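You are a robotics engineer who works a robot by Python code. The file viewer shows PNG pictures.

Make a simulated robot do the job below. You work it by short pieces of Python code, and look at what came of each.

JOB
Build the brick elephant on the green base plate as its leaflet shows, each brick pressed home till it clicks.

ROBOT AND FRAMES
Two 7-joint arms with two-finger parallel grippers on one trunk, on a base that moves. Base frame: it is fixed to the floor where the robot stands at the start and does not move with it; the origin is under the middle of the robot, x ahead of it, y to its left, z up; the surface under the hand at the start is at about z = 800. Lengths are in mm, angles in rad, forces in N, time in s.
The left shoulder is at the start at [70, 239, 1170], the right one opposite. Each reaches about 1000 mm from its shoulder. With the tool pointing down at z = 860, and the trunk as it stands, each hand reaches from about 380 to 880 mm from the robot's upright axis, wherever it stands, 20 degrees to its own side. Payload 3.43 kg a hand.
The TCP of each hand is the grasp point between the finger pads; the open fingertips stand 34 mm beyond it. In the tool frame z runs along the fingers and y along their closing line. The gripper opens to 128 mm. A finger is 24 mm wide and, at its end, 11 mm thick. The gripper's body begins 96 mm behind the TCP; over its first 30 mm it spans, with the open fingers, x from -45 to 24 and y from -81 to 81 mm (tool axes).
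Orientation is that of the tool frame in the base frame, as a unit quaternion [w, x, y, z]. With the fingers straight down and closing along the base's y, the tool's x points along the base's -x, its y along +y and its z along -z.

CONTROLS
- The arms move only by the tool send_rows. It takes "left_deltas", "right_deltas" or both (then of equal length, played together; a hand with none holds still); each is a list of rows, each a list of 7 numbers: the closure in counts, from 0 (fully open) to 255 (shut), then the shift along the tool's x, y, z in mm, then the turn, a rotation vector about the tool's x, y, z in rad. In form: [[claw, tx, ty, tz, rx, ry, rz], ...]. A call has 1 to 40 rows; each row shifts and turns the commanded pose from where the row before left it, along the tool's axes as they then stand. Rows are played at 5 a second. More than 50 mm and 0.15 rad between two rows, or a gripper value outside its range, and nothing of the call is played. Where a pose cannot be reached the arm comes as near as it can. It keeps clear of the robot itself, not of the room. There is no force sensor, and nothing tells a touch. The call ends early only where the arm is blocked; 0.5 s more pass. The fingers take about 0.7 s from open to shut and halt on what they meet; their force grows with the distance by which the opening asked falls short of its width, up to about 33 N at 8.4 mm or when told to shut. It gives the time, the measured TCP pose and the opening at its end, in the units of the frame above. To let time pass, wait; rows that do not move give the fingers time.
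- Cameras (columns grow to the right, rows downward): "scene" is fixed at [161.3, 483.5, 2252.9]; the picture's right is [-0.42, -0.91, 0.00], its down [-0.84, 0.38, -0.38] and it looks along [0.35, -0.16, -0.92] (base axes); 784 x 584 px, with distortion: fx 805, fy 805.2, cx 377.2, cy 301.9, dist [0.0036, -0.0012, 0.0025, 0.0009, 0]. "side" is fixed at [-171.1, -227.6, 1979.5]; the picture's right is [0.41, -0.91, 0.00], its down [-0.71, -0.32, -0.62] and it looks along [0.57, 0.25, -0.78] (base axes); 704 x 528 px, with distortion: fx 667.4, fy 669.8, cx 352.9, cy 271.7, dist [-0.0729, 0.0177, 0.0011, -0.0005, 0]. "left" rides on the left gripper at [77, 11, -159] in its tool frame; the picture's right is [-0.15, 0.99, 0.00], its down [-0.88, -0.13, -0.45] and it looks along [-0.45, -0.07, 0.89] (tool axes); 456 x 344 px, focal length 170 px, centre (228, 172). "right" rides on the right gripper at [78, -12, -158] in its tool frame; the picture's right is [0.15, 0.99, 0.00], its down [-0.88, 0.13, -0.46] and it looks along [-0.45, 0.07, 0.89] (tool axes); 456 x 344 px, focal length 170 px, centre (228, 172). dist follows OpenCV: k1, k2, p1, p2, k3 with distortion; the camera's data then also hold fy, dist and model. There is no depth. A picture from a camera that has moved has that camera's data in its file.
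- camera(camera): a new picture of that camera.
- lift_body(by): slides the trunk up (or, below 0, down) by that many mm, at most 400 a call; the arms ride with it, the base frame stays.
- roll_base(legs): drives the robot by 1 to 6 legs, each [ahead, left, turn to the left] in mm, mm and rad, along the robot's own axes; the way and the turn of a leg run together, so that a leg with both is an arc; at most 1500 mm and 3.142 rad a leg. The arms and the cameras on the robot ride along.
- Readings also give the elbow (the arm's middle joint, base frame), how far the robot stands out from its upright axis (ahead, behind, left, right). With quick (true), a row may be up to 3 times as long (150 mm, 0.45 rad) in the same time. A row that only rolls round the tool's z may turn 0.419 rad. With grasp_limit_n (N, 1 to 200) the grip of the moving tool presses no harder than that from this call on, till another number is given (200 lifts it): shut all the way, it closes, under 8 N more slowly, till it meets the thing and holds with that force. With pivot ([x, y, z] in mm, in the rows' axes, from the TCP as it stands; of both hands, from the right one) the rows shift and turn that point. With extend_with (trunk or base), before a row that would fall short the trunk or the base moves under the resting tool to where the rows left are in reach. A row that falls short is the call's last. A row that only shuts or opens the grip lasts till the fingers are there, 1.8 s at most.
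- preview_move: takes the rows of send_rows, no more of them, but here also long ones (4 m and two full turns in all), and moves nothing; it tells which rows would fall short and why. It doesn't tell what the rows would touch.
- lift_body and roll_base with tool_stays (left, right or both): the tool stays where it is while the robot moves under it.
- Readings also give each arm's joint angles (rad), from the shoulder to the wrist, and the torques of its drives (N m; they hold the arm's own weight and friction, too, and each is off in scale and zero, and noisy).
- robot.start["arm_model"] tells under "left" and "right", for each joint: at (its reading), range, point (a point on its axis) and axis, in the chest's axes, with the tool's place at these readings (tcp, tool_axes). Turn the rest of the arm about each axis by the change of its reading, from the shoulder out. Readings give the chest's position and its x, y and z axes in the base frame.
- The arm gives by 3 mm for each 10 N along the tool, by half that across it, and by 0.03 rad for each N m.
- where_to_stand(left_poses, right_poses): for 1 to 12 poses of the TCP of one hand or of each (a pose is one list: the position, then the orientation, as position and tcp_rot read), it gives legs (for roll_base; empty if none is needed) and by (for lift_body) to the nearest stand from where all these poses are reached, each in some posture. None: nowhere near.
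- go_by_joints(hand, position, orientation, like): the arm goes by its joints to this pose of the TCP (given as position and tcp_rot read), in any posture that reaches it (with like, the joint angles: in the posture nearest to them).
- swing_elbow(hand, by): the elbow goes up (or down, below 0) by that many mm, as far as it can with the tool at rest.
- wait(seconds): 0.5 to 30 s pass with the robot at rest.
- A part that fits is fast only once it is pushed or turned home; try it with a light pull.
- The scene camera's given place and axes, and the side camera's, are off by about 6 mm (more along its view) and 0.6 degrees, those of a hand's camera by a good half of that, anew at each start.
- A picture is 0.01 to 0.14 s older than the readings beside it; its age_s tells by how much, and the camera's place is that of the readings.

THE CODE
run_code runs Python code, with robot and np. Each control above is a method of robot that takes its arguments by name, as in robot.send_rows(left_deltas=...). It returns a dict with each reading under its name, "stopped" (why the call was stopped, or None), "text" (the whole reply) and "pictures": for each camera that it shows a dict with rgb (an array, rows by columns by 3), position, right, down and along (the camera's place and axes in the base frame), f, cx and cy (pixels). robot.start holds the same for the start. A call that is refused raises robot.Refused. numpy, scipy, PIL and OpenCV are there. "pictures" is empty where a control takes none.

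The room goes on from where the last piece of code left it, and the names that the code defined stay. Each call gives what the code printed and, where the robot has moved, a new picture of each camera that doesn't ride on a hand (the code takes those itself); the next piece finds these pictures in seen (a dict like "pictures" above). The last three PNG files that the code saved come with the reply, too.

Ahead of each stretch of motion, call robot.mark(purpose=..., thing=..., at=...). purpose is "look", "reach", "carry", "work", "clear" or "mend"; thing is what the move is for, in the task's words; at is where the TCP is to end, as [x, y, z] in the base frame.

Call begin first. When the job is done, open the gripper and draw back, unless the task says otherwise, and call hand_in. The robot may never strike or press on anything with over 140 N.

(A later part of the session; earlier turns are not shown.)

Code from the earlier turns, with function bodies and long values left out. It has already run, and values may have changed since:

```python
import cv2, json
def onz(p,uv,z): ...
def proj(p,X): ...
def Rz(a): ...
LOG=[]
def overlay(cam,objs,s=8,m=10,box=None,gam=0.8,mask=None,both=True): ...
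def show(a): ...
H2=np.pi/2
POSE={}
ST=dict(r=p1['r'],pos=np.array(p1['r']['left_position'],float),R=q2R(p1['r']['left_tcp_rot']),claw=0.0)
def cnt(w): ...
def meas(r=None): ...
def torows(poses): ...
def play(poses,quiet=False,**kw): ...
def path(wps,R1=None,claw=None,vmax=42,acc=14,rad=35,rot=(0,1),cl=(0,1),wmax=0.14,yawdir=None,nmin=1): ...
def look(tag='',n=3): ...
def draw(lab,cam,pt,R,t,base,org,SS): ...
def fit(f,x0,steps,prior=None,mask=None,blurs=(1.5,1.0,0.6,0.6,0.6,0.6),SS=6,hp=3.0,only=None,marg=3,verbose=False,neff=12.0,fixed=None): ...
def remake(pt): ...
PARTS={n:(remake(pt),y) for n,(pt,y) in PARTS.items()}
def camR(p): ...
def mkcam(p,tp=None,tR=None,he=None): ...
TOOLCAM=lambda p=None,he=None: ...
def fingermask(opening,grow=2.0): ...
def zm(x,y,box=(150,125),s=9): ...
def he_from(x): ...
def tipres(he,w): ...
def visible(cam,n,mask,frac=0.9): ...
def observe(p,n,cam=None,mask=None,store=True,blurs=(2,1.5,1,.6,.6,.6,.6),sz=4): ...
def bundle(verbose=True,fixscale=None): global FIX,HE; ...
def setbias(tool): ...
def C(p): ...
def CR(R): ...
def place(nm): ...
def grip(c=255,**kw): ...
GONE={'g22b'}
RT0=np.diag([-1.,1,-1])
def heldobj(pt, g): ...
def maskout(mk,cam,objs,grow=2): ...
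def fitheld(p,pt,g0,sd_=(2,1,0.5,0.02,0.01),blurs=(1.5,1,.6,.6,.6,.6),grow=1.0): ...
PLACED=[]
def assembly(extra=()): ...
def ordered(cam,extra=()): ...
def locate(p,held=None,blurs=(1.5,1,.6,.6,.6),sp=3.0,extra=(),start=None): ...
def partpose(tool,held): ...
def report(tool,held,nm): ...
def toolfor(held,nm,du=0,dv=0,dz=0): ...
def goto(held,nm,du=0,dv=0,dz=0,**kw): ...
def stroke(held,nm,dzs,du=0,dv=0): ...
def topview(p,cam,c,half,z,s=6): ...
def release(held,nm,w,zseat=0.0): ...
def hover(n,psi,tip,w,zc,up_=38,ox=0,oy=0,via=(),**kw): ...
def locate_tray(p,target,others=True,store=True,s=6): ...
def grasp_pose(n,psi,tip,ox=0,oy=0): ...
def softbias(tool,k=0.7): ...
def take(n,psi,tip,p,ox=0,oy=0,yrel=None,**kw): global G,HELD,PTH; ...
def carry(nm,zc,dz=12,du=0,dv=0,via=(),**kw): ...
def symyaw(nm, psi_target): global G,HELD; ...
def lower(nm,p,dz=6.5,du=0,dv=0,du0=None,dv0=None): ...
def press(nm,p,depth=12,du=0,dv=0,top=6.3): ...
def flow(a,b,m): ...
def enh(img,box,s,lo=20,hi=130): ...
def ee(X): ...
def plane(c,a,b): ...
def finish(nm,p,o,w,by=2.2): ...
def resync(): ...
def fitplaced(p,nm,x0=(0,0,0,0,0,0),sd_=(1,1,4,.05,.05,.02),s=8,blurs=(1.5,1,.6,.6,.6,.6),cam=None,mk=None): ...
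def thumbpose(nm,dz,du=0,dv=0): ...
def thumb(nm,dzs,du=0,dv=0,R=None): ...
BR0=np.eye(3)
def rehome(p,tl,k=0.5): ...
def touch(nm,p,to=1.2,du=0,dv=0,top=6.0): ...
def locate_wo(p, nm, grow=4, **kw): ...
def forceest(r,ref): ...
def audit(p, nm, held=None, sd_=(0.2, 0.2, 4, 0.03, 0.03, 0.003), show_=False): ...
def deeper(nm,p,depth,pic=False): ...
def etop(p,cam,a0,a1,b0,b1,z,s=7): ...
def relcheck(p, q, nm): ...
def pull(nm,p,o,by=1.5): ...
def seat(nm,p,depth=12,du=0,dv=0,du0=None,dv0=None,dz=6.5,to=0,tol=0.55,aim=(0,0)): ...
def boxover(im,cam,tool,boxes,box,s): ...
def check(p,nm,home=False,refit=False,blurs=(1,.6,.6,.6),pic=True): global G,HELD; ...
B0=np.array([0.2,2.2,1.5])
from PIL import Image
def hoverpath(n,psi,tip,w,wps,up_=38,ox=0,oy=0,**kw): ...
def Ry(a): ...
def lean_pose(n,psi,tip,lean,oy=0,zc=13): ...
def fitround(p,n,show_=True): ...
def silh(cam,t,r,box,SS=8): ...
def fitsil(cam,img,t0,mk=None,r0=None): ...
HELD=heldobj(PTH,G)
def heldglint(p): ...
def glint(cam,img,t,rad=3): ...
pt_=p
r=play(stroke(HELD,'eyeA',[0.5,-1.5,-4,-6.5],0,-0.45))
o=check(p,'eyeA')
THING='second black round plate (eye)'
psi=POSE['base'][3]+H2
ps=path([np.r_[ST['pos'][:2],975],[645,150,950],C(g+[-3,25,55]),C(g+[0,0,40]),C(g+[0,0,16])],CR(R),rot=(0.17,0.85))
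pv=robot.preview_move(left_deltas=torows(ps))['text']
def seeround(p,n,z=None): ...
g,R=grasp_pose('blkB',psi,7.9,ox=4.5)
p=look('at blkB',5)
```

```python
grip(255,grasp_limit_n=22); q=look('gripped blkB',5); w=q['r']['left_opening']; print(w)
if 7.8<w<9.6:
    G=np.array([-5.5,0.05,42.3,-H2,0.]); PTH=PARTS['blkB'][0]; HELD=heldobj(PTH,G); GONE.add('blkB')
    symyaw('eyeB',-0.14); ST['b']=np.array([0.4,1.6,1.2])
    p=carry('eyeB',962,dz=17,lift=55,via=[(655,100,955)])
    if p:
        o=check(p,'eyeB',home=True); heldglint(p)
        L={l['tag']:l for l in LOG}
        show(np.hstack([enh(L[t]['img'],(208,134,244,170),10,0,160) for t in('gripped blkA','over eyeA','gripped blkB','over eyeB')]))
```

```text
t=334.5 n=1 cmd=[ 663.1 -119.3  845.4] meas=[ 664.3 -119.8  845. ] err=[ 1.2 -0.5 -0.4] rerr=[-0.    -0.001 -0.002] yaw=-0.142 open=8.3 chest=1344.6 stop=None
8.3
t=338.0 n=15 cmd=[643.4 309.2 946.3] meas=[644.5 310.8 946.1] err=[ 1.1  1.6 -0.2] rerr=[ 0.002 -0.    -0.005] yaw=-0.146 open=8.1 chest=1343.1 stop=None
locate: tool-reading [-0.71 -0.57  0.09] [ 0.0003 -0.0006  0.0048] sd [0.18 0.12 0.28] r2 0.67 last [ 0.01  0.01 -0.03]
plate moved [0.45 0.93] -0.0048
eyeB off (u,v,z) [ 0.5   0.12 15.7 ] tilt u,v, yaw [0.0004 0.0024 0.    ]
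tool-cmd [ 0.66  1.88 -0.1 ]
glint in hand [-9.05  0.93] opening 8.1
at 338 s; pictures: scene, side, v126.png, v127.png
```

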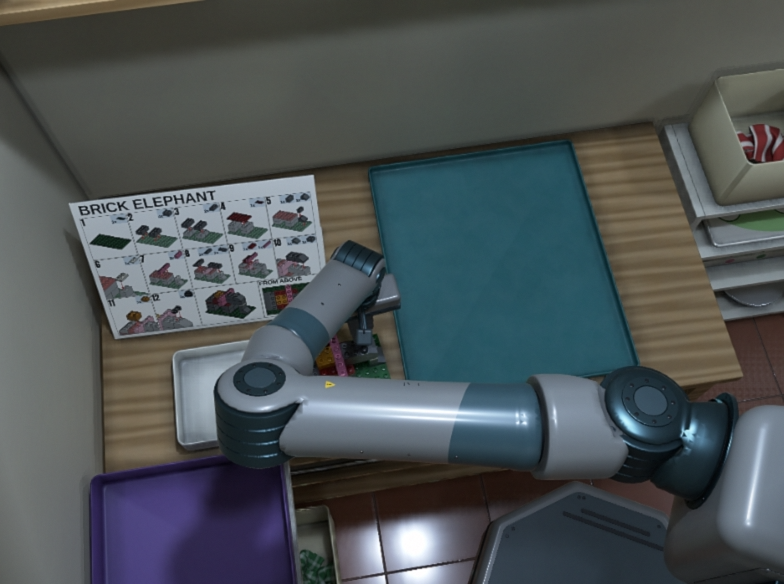

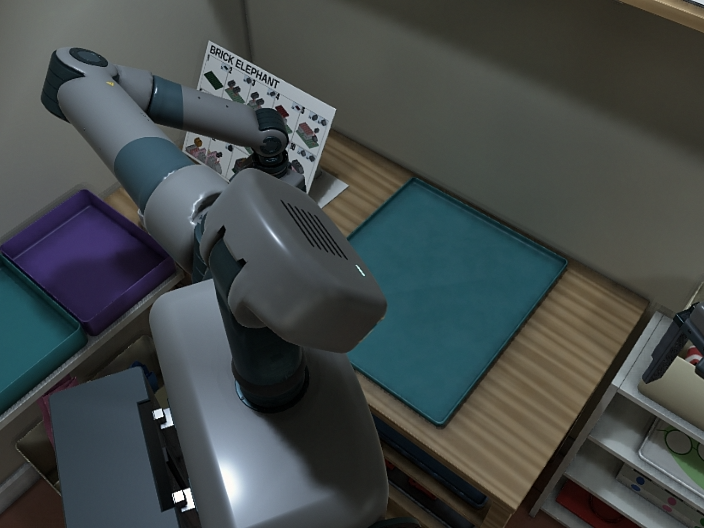

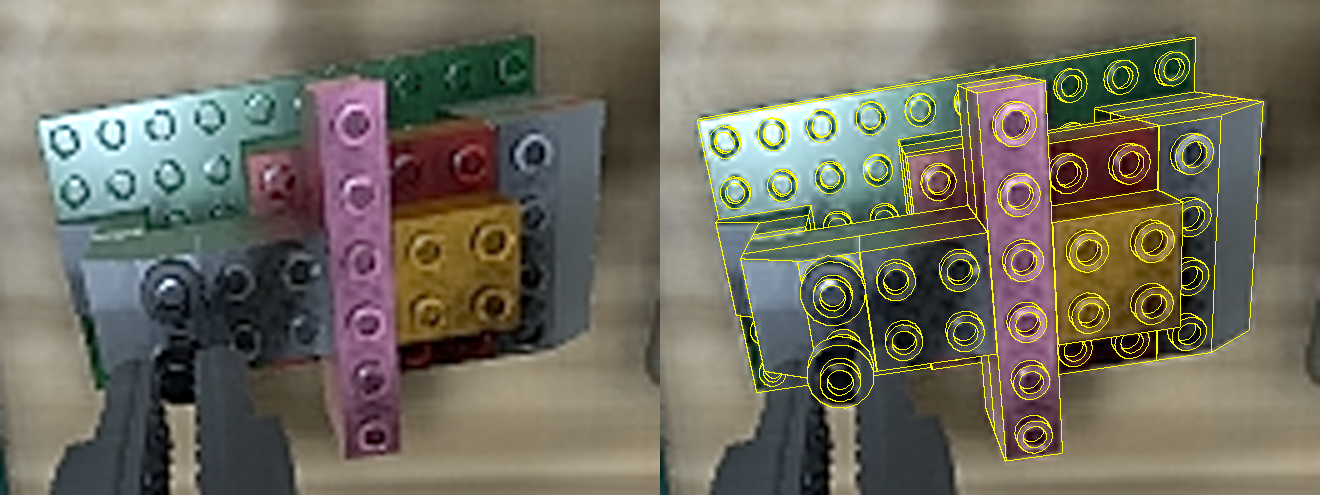

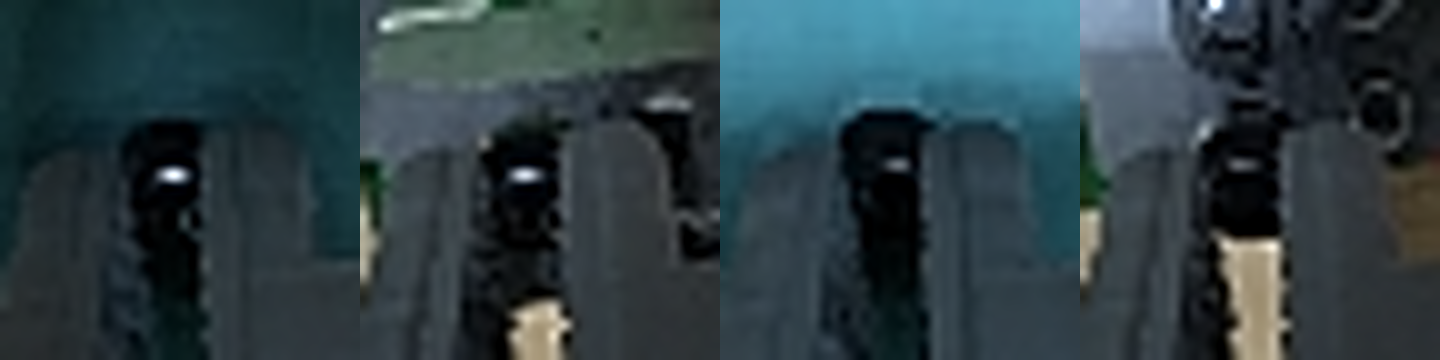

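```python
def edge(img,col,r0,r1):
    pr=img[r0:r1+1,col].mean(-1); pr=pr.mean(1) if pr.ndim>1 else pr
    a,b=pr[0],pr[-1]; return r0-0.5+np.sum(np.clip((pr-b)/(a-b),-0.1,1.2)),np.round(pr).astype(int)
cam=mkcam(q,np.zeros(3),RT0)
def modeledges(g0,col,r=7.9):
    m=silh(cam,np.array([g0,0.05,-42.3]),r,(208,134,244,170))[:,col[0]-208:col[-1]-208+1].mean(1); i=int(np.argmax(m))+4
    return 134-0.5+np.sum(1-m[:i]),134-0.5+i+np.sum(m[i:])
cols=[224,225]
print('A near',edge(L['gripped blkA']['img'],cols,142,149))
print('B near',edge(L['gripped blkB']['img'],cols,141,148)); print('B near (at)',edge(L['at blkB']['img'],cols,141,148))
print('B far',edge(L['over eyeB']['img'],cols,154,161)); print('B far (at)',edge(L['at blkB']['img'],cols,154,161)); print('A far (at)',edge(L['at blkA']['img'],cols,155,162))
for g0 in(-4.2,-5,-5.5,-6): print(g0,np.round(modeledges(g0,cols),2))
```

```text
A near (np.float32(145.6674), array([32, 33, 30, 29,  3,  2,  7,  2]))
B near (np.float32(144.72144), array([66, 69, 65, 64,  8,  8, 11,  5]))
B near (at) (np.float32(144.38643), array([67, 69, 69, 51,  8,  8, 11,  7]))
B far (np.float32(157.41376), array([  5,   2,   0,   4, 100,  96,  92,  90]))
B far (at) (np.float32(158.06491), array([ 4,  0,  3,  2, 12, 12, 13, 13]))
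A far (at) (np.float32(157.7405), array([ 6,  0, 12,  8,  9,  9, 10, 10]))
-4.2 [144.83 158.94]
-5 [144.2  158.33]
-5.5 [143.8  157.96]
-6 [143.41 157.59]
at 338 s; pictures: none, as the robot has not moved
```

```python
G[0]=-5.4; HELD=heldobj(PTH,G)
p=lower('eyeB',p,dz=5.4,dv=1.1,dv0=1.6); o=check(p,'eyeB'); heldglint(p)
```

```text
t=339.1 n=3 cmd=[644.4 309.7 935.9] meas=[644.9 311.3 935.6] err=[ 0.5  1.6 -0.3] rerr=[ 0.002 -0.002 -0.002] yaw=-0.146 open=8.1 chest=1343.1 stop=None
locate: tool-reading [0.24 1.07 0.49] [ 0.0004 -0.0003 -0.0013] sd [0.16 0.11 0.27] r2 0.67 last [-0.01  0.    0.01]
eyeB off (u,v,z) [-0.91  1.2   5.59] tilt u,v, yaw [ 0.0021  0.0026 -0.0013]
tool-cmd [0.77 2.63 0.23]
glint in hand [-9.06  0.82] opening 8.1
at 339 s; pictures: scene, side, v128.png
```

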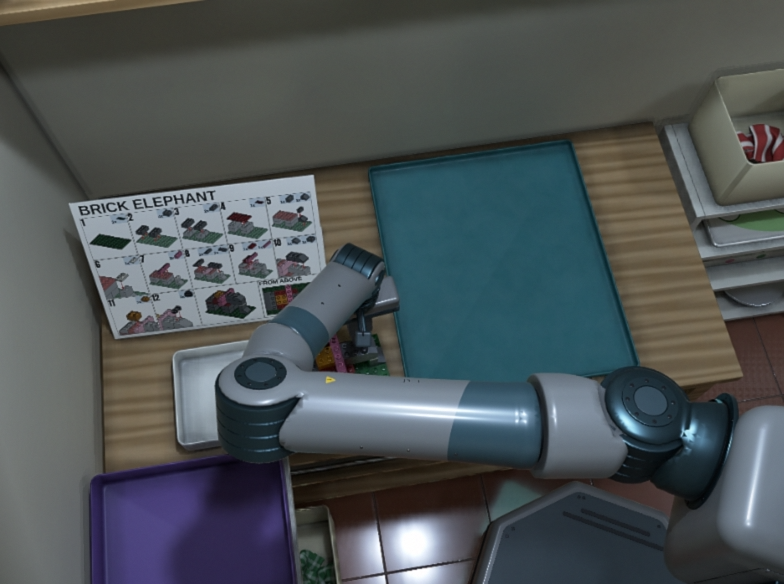

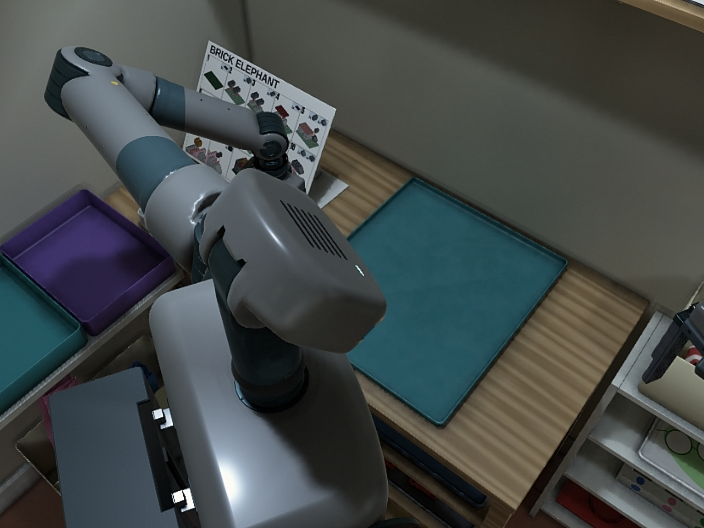

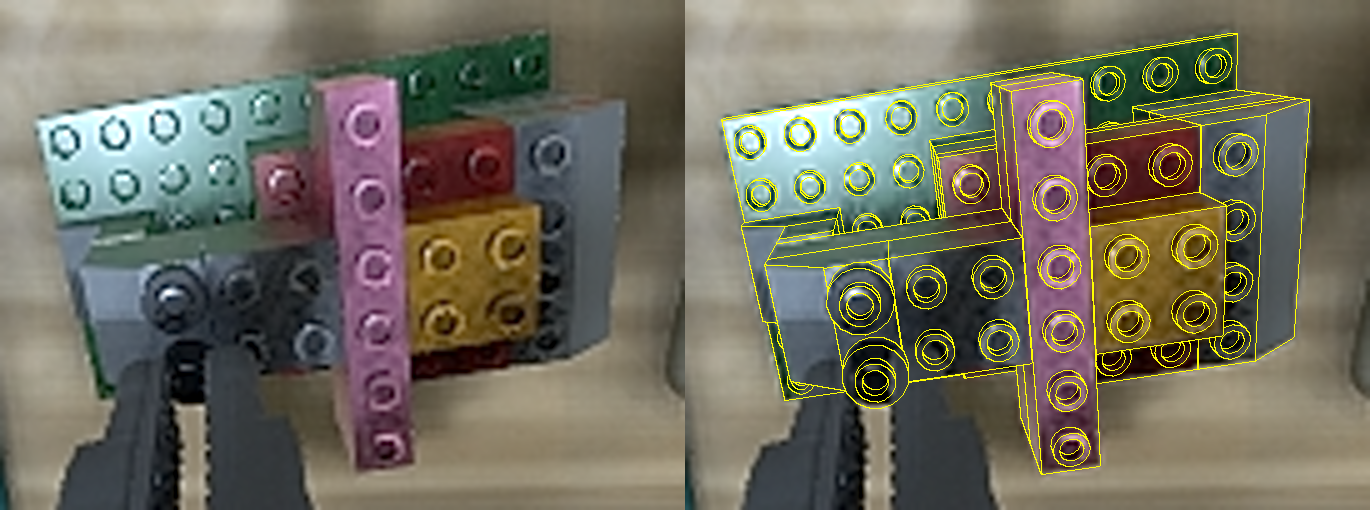

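```python
softbias(p['tool'],0.9); robot.mark(purpose='work',thing=THING,at=toolfor(HELD,'eyeB')[0].tolist())
r=play(stroke(HELD,'eyeB',[5.2,4.6,3.6,2.5,1.4],0,0.05)); print(r['left_joint torques'])
p=look('touch eyeB',5); o=check(p,'eyeB'); heldglint(p)
```

```text
t=340.2 n=5 cmd=[643.2 309.2 931.7] meas=[643.9 309.5 933.3] err=[0.7 0.3 1.6] rerr=[ 0.002 -0.003 -0.002] yaw=-0.146 open=8.1 chest=1343.9 stop=None
[-0.99, 6.18, 6.7, -0.25, -0.03, 0.04, 0.03]
locate: tool-reading [-0.14  2.12  0.34] [ 0.0006 -0.0006  0.0003] sd [0.16 0.11 0.27] r2 0.67 last [-0.04 -0.    0.01]
eyeB off (u,v,z) [ 0.03 -0.04  3.13] tilt u,v, yaw [0.0024 0.0029 0.0003]
tool-cmd [0.54 2.43 1.96]
glint in hand [-9.07  0.75] opening 8.1
at 340 s; pictures: scene, side, v129.png
```

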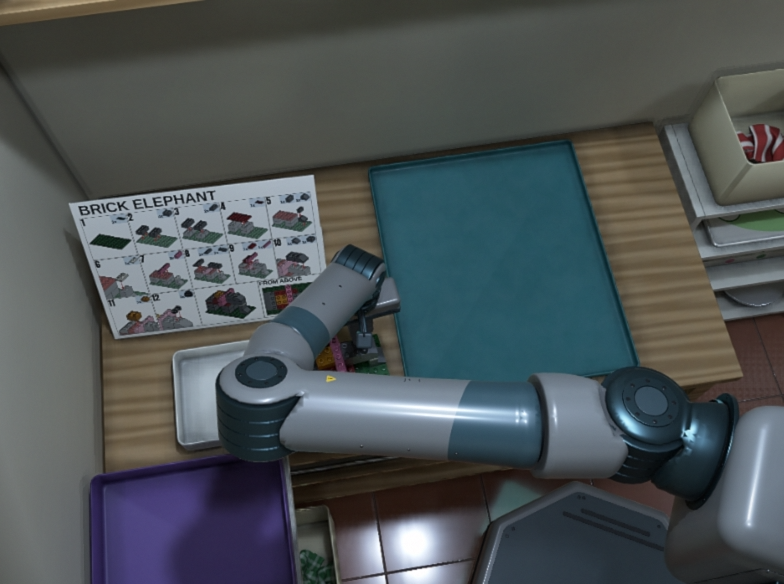

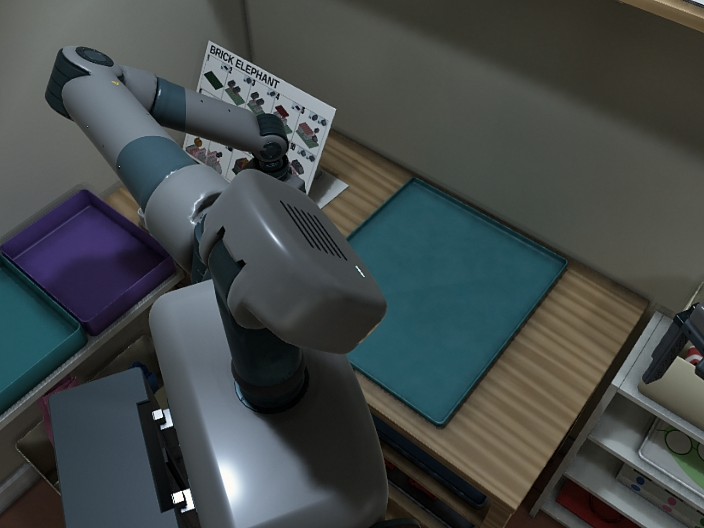

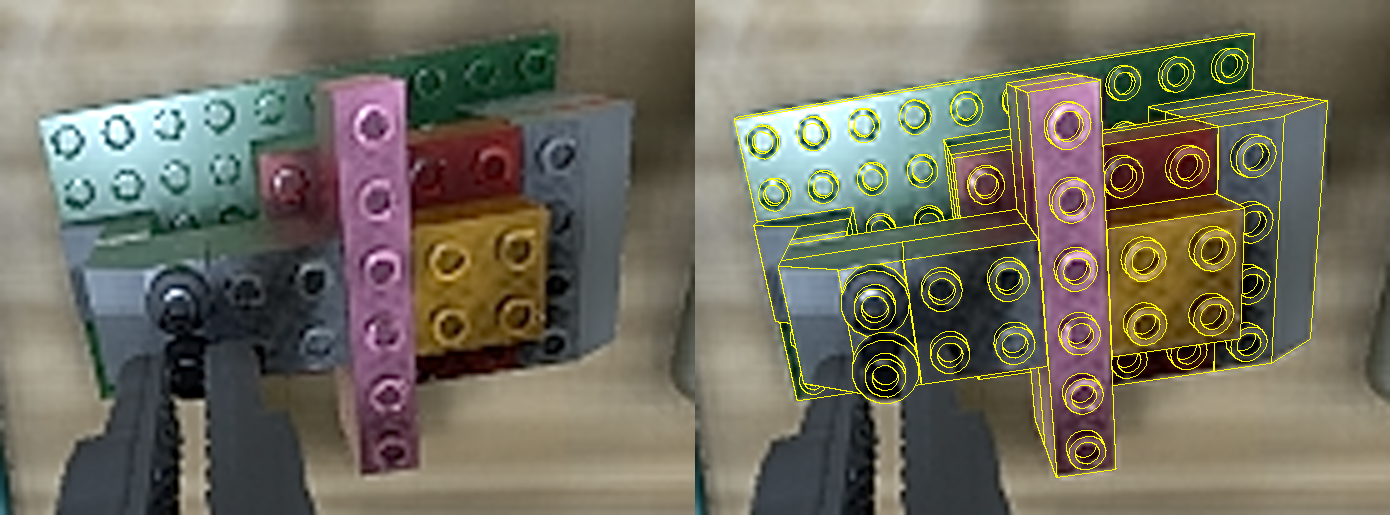

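```python
pt_=p
r=play(stroke(HELD,'eyeB',[0.0,-2,-4.3,-6.7],0,0.05)); print(r['left_joint torques'])
if r['stopped']: resync()
p=look('deeper eyeB',5); o=check(p,'eyeB'); heldglint(p); relcheck(pt_,p,'eyeB')
```

```text
t=341.3 n=4 cmd=[643.2 309.2 923.6] meas=[644.8 309.8 929.6] err=[1.6 0.6 6. ] rerr=[ 0.004 -0.003 -0.002] yaw=-0.146 open=8.2 chest=1342.6 stop=None
[-2.5, 3.76, 4.02, -0.53, 0.04, 0.36, 0.16]
locate: tool-reading [-0.91  1.79  0.63] [ 0.0003 -0.0006  0.0001] sd [0.15 0.11 0.27] r2 0.66 last [-0.02  0.01  0.01]
eyeB off (u,v,z) [-0.03  0.09 -0.28] tilt u,v, yaw [0.0022 0.0045 0.0002]
tool-cmd [0.67 2.41 6.65]
glint in hand [-9.09  0.62] opening 8.2
part against model after the pull: shift [ 0.07  0.   -3.03] turn [0.0017 0.0003 0.0004]
at 341 s; pictures: scene, side, v130.png
```

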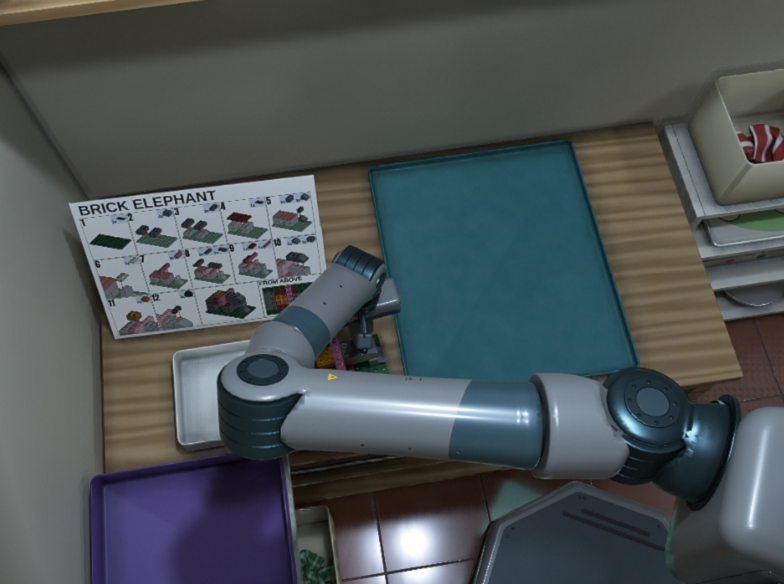

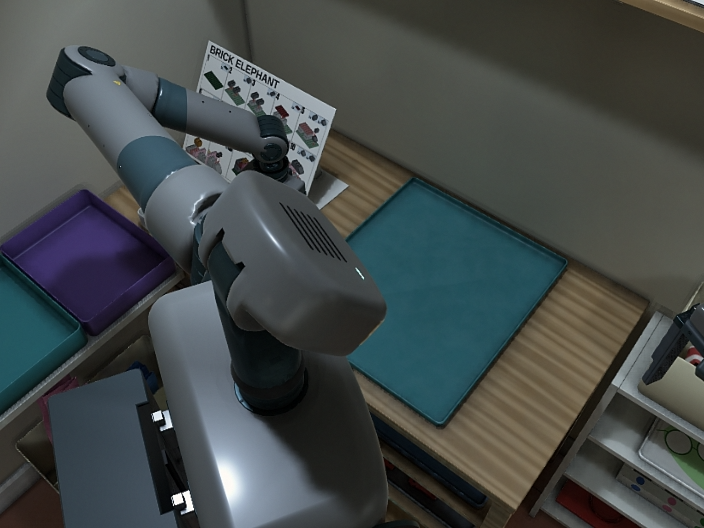

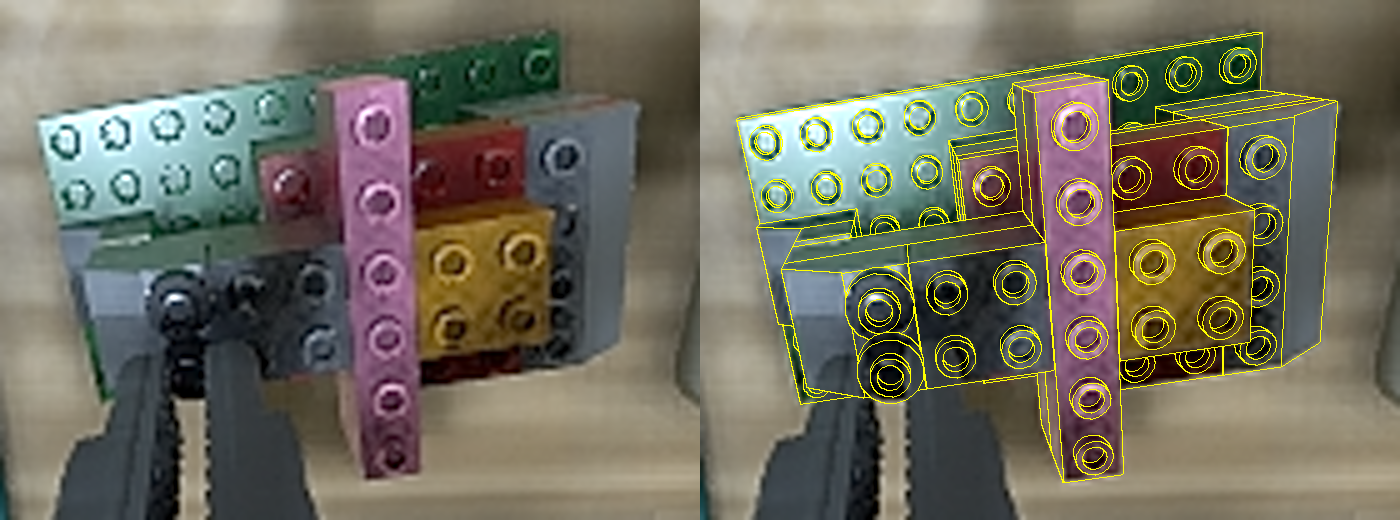

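```python
PLACED.append('eyeB'); release(HELD,'eyeB',16,o[0][2]); ST['b']=B0.copy(); ST['bR']=BR0
THING='brick elephant'
end=np.array([690,225,968.]); robot.mark(purpose='clear',thing=THING,at=end.tolist())
ps=path([np.r_[ST['pos'][:2],968],end],claw=cnt(80),cl=(0.3,1.0),rad=20)
pv=robot.preview_move(left_deltas=torows(ps))['text']; print(pv[:200])
if 'every row' in pv:
    play(ps); p=look('final1',6); tl=locate(p,None,blurs=(2.5,2,1.5,1,.6,.6,.6))
    cam=mkcam(p); objs,_=ordered(cam); show(overlay(cam,objs,s=7,m=6))
    Image.fromarray(np.clip(p['img']*1.2,0,255).astype(np.uint8)).resize((1368,1032),Image.BICUBIC).save('/tmp/a.png')
```

```text
t=342.2 n=3 cmd=[643.2 309.2 929.4] meas=[644.4 310.4 930.3] err=[1.2 1.2 0.9] rerr=[0.005 0.003 0.   ] yaw=-0.144 open=16.6 chest=1342.3 stop=None
every row is in reach
t=344.0 n=7 cmd=[690. 225. 968.] meas=[690.1 224.9 968.6] err=[ 0.1 -0.1  0.6] rerr=[0.005 0.003 0.002] yaw=-0.142 open=80.6 chest=1347.9 stop=None
locate: tool-reading [ 0.92  1.87 -0.07] [-0.0002 -0.001  -0.0036] sd [0.15 0.14 0.23] r2 0.78 last [-0.   -0.01  0.01]
at 344 s; pictures: scene, side, a.png
```

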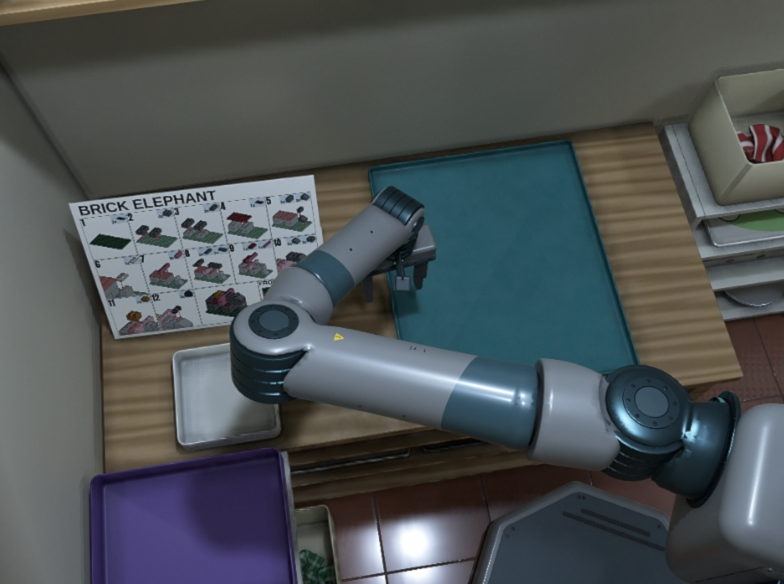

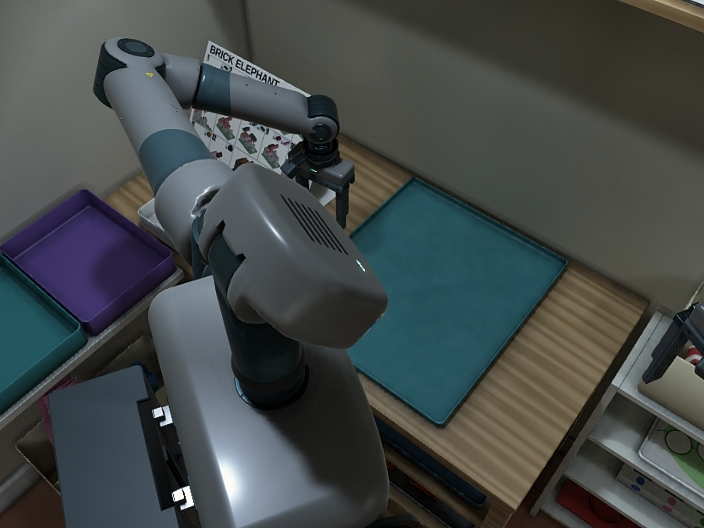

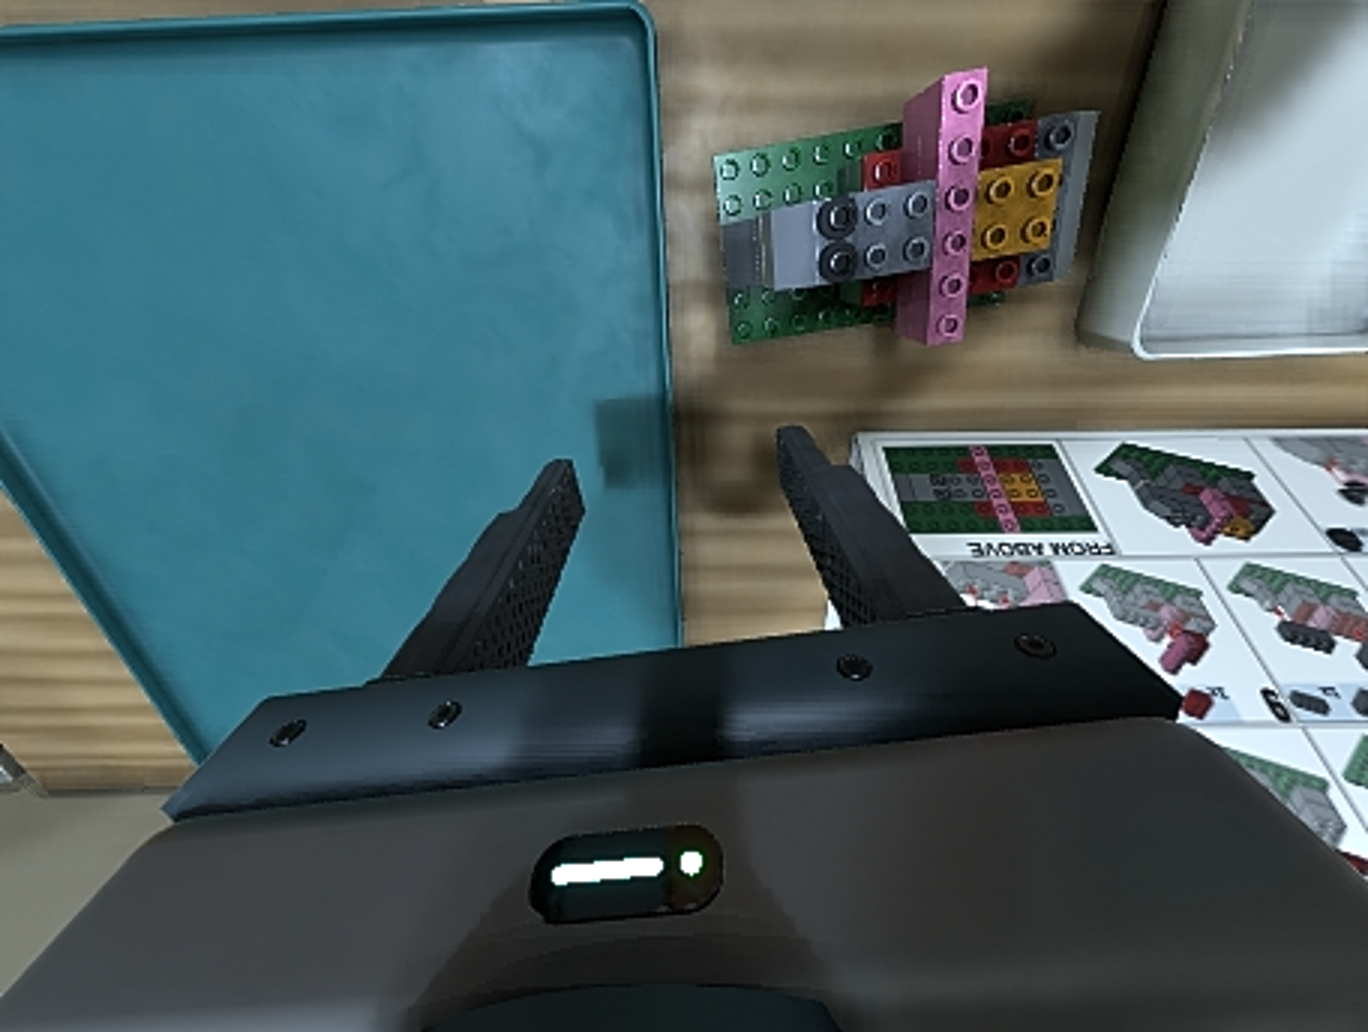

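```python
for nm in['eyeA','eyeB','head2','head1','ear6','orange','redbr','rump','earA','earB','trunk0']:
    audit(p,nm,sd_=(.15,.15,4,.005,.005,.003))
cam=mkcam(p); objs,_=ordered(cam); im=overlay(cam,objs,s=5,m=4); Image.fromarray(im).save('/tmp/b.png')
c=p['img'][135:190,280:430]; Image.fromarray(np.clip(c*1.4,0,255).astype(np.uint8)[::-1,::-1]).resize((1500,550),Image.BICUBIC).save('/tmp/c.png')
```

```text
audit eyeA [-0.02 -0.04  0.17] [ 0.  0. -0.] sd [0.145 0.109 0.715 0.005 0.005 0.003] cam [-0.1   0.04 -0.07]
audit eyeB [-0.06 -0.07  2.68] [-0. -0. -0.] sd [0.141 0.113 0.754 0.005 0.005 0.003] cam [-0.01  0.09 -0.13]
audit head2 [-0.03  0.1  -1.51] [-0.002  0.     0.   ] sd [0.137 0.103 0.929 0.005 0.005 0.003] cam [ 0.01  0.1  -0.17]
audit head1 [ 0.01  0.07 -0.15] [-0.002 -0.002 -0.   ] sd [0.131 0.092 0.376 0.004 0.005 0.003] cam [-0.03  0.06 -0.07]
audit ear6 [-0.05  0.01  0.09] [ 0.002  0.001 -0.001] sd [0.118 0.078 0.273 0.004 0.004 0.002] cam [-0.13  0.09  0.12]
audit orange [-0.04  0.08 -0.44] [-0.001 -0.002 -0.001] sd [0.142 0.088 0.277 0.004 0.004 0.003] cam [-0.14 -0.01 -0.13]
audit redbr [ 0.03 -0.08 -0.02] [ 0.003 -0.001  0.001] sd [0.141 0.092 0.382 0.004 0.005 0.002] cam [-0.05  0.07 -0.13]
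audit rump [-0.03 -0.01  0.76] [0.002 0.008 0.   ] sd [0.143 0.1   0.279 0.004 0.004 0.002] cam [-0.22 -0.15  0.1 ]
audit earA [-0.02  0.03 -0.08] [-0. -0.  0.] sd [0.142 0.144 0.694 0.005 0.005 0.003] cam [-0.04  0.07 -0.15]
audit earB [-0.01 -0.01 -0.08] [ 0. -0.  0.] sd [0.148 0.148 0.952 0.005 0.005 0.003] cam [-0.1   0.03 -0.01]
audit trunk0 [-0.01 -0.01  1.89] [ 0. -0.  0.] sd [0.143 0.146 2.303 0.005 0.005 0.003] cam [-0.02  0.07 -0.19]
at 344 s; pictures: b.png, c.png
```

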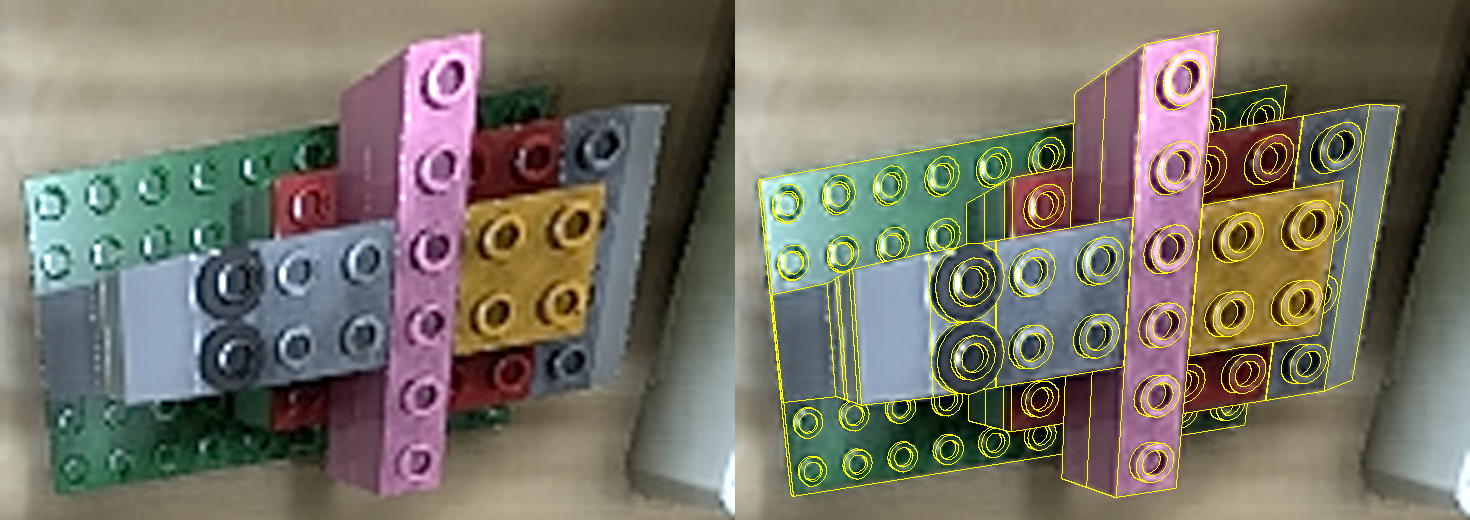

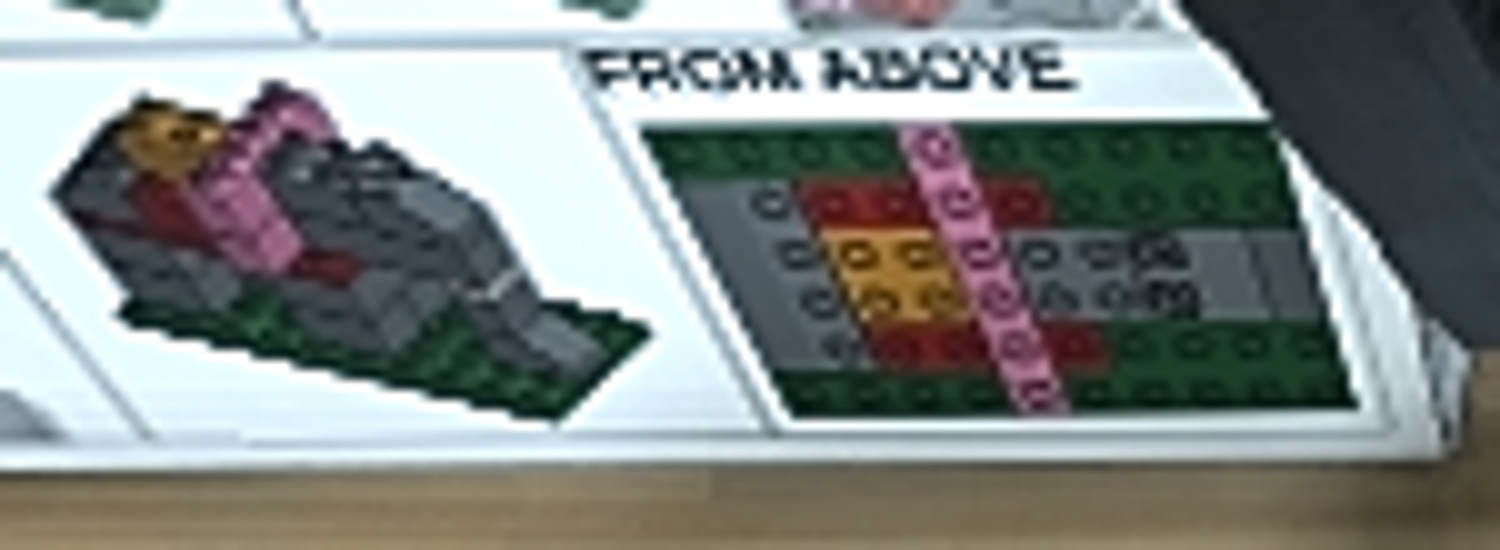

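```python
cam=mkcam(p); Rb=Rz(POSE['base'][3]); print('camera from eyeB (u,v,z)',np.round(Rb.T@(cam['position']-place('eyeB')[0])))
def patch(p,cam,nm,z,s=14,R_=12):
    t=place(nm)[0]; a=np.arange(-R_,R_,1/s); U,V=np.meshgrid(a,a); P=np.c_[U.ravel(),V.ravel(),np.full(U.size,z)]@Rb.T+t
    uv=proj(cam,P).astype(np.float32).reshape(*U.shape,2); im=cv2.remap(p['img'],uv[...,0],uv[...,1],cv2.INTER_CUBIC)
    return im
ims=[]
for z,r_ in((6.4,7.9),(10.3,4.8)):
    row=[]
    for nm in('eyeA','eyeB'):
        im=(np.clip(patch(p,cam,nm,z)/150,0,1)**0.7*255).astype(np.uint8).copy(); cv2.circle(im,(168,168),int(r_*14),(255,255,0),1); row.append(im)
    ims.append(np.vstack(row))
show(np.hstack(ims))
a=patch(p,cam,'eyeA',8.5).mean(-1); b=patch(p,cam,'eyeB',8.5).mean(-1)
m=cv2.matchTemplate(b,a[168-85:168+85,168-85:168+85],cv2.TM_CCOEFF_NORMED); j,i=np.unravel_index(m.argmax(),m.shape); print('B against A: du,dv',(i-83)/14,(j-83)/14,m.max())
```

```text
camera from eyeB (u,v,z) [ 64. -11. 238.]
B against A: du,dv 0.21428571428571427 0.14285714285714285 0.82703316
at 344 s; pictures: v132.png
```

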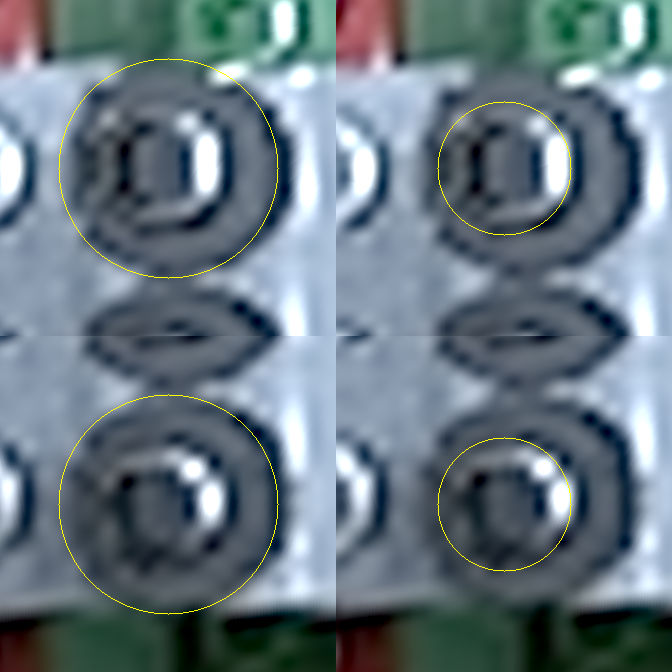

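```python
end=np.array([685,120,935.]); robot.mark(purpose='clear',thing=THING,at=end.tolist())
ps=path([end],claw=0)
pv=robot.preview_move(left_deltas=torows(ps))['text']; print(pv[:200])
if 'every row' in pv:
    play(ps); p=look('final2',8); tl=locate(p,None,blurs=(2.5,2,1.5,1,.6,.6,.6))
    cam=mkcam(p); print('camera from eyeB (u,v,z)',np.round(Rb.T@(cam['position']-place('eyeB')[0])))
    for nm in['eyeA','eyeB','head2','head1','head0','ear6','orange','trunk0','trunk1','white']:
        audit(p,nm,sd_=(.15,.15,4,.005,.005,.003))
    objs,_=ordered(cam); Image.fromarray(overlay(cam,objs,s=5,m=4)).save('/tmp/b.png')
    a=patch(p,cam,'eyeA',8.5).mean(-1); b=patch(p,cam,'eyeB',8.5).mean(-1)
    m=cv2.matchTemplate(b,a[168-85:168+85,168-85:168+85],cv2.TM_CCOEFF_NORMED); j,i=np.unravel_index(m.argmax(),m.shape); print('B against A: du,dv',(i-83)/14,(j-83)/14,m.max())
```

```text
every row is in reach
t=345.7 n=6 cmd=[685. 120. 935.] meas=[684.1 121.8 934.3] err=[-0.9  1.8 -0.7] rerr=[ 0.004 -0.003  0.002] yaw=-0.142 open=128.0 chest=1347.9 stop=None
locate: tool-reading [-0.11  1.27  0.1 ] [ 0.0022 -0.0014 -0.0037] sd [0.11 0.15 0.19] r2 0.78 last [-0.03 -0.01 -0.02]
camera from eyeB (u,v,z) [168.  -4. 203.]
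audit eyeA [-0.05 -0.   -0.24] [ 0.001  0.001 -0.   ] sd [0.146 0.085 0.232 0.005 0.005 0.003] cam [-0.16 -0.4  -0.42]
audit eyeB [-0.    0.1  -0.04] [-0.001 -0.    -0.   ] sd [0.148 0.097 0.254 0.005 0.005 0.003] cam [-0.15 -0.33 -0.36]
audit head2 [-0.03  0.02  0.37] [-0.    -0.001 -0.   ] sd [0.145 0.078 0.319 0.004 0.005 0.003] cam [-0.13 -0.27 -0.31]
audit head1 [-0.07  0.02 -0.28] [ 0.    -0.005  0.001] sd [0.134 0.08  0.168 0.003 0.004 0.002] cam [-0.1  -0.29 -0.35]
audit head0 [-0.   -0.01  0.12] [-0. -0. -0.] sd [0.149 0.117 0.511 0.005 0.005 0.003] cam [-0.16 -0.32 -0.34]
audit ear6 [-0.05 -0.    0.08] [-0.    -0.002 -0.001] sd [0.13  0.072 0.155 0.003 0.004 0.002] cam [-0.14 -0.42 -0.18]
audit orange [ 0.01  0.   -2.  ] [-0.  0. -0.] sd [0.15  0.126 0.597 0.005 0.005 0.003] cam [-0.15 -0.28 -0.28]
audit trunk0 [-0.03  0.02  0.86] [-0.    -0.001  0.   ] sd [0.145 0.099 0.494 0.005 0.005 0.003] cam [-0.2  -0.31 -0.42]
audit trunk1 [-0.01 -0.04  4.88] [ 0. -0. -0.] sd [0.149 0.123 1.054 0.005 0.005 0.003] cam [-0.17 -0.33 -0.3 ]
audit white [-0.   -0.01 -0.22] [ 0. -0.  0.] sd [0.149 0.117 0.351 0.005 0.005 0.003] cam [-0.17 -0.37 -0.35]
B against A: du,dv -0.2857142857142857 0.2857142857142857 0.49735206
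at 346 s; pictures: scene, side, b.png
```

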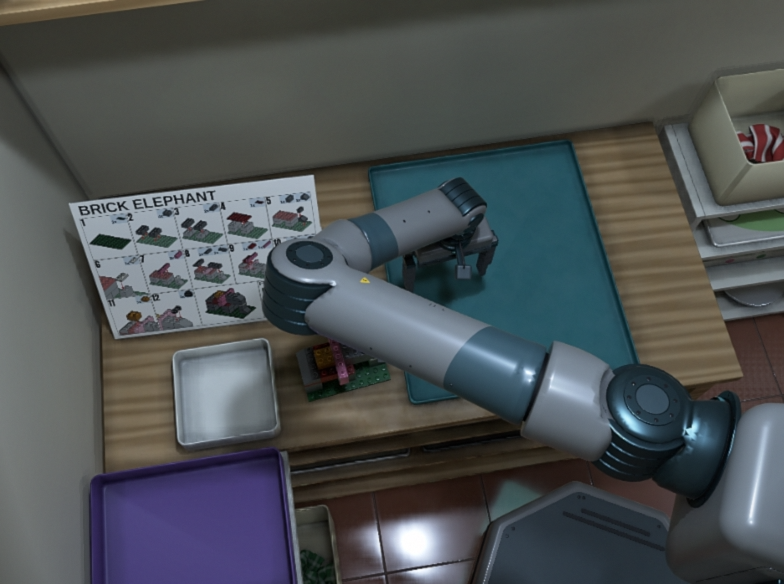

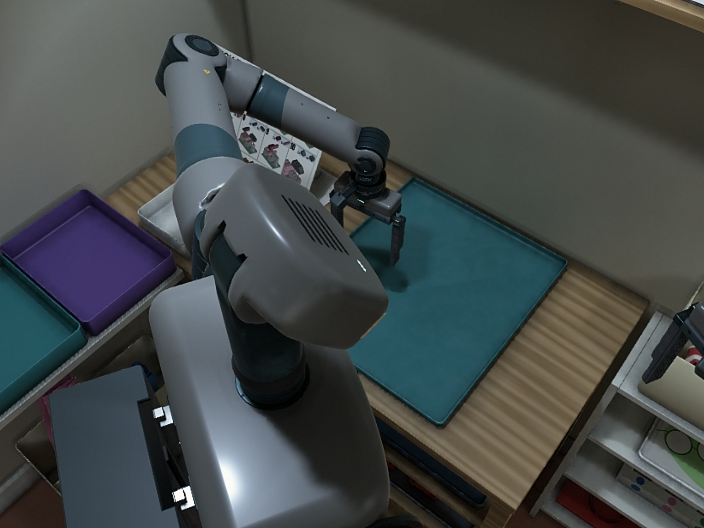

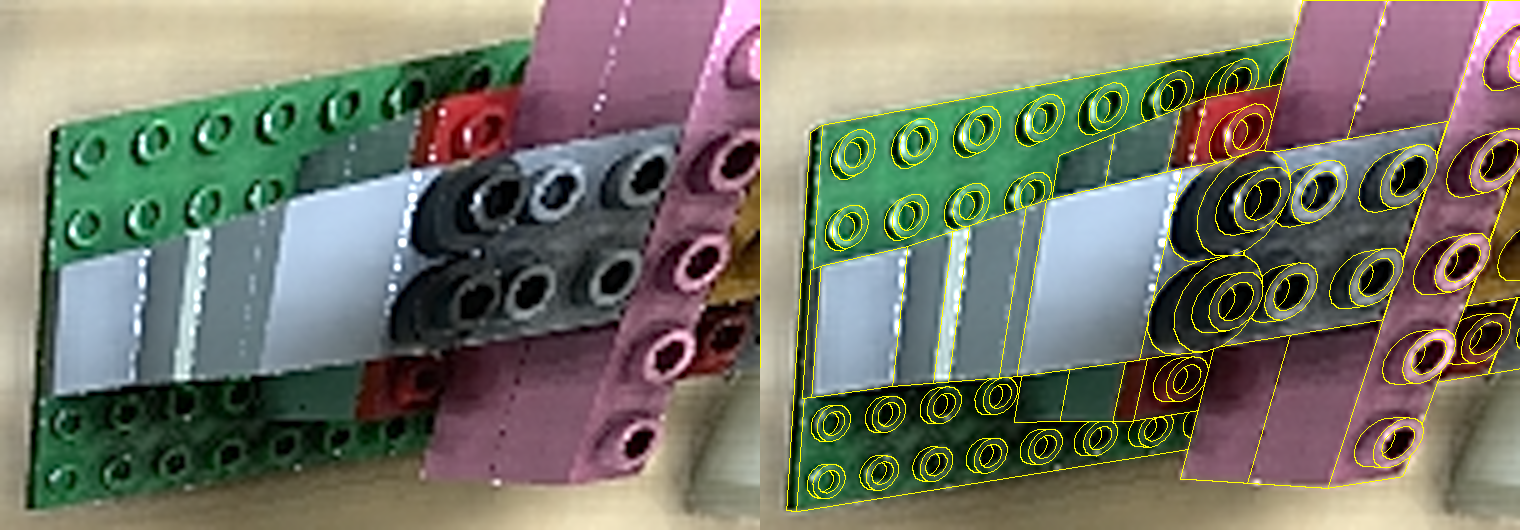

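Request:
hand_in()

```text
Handed in.
```

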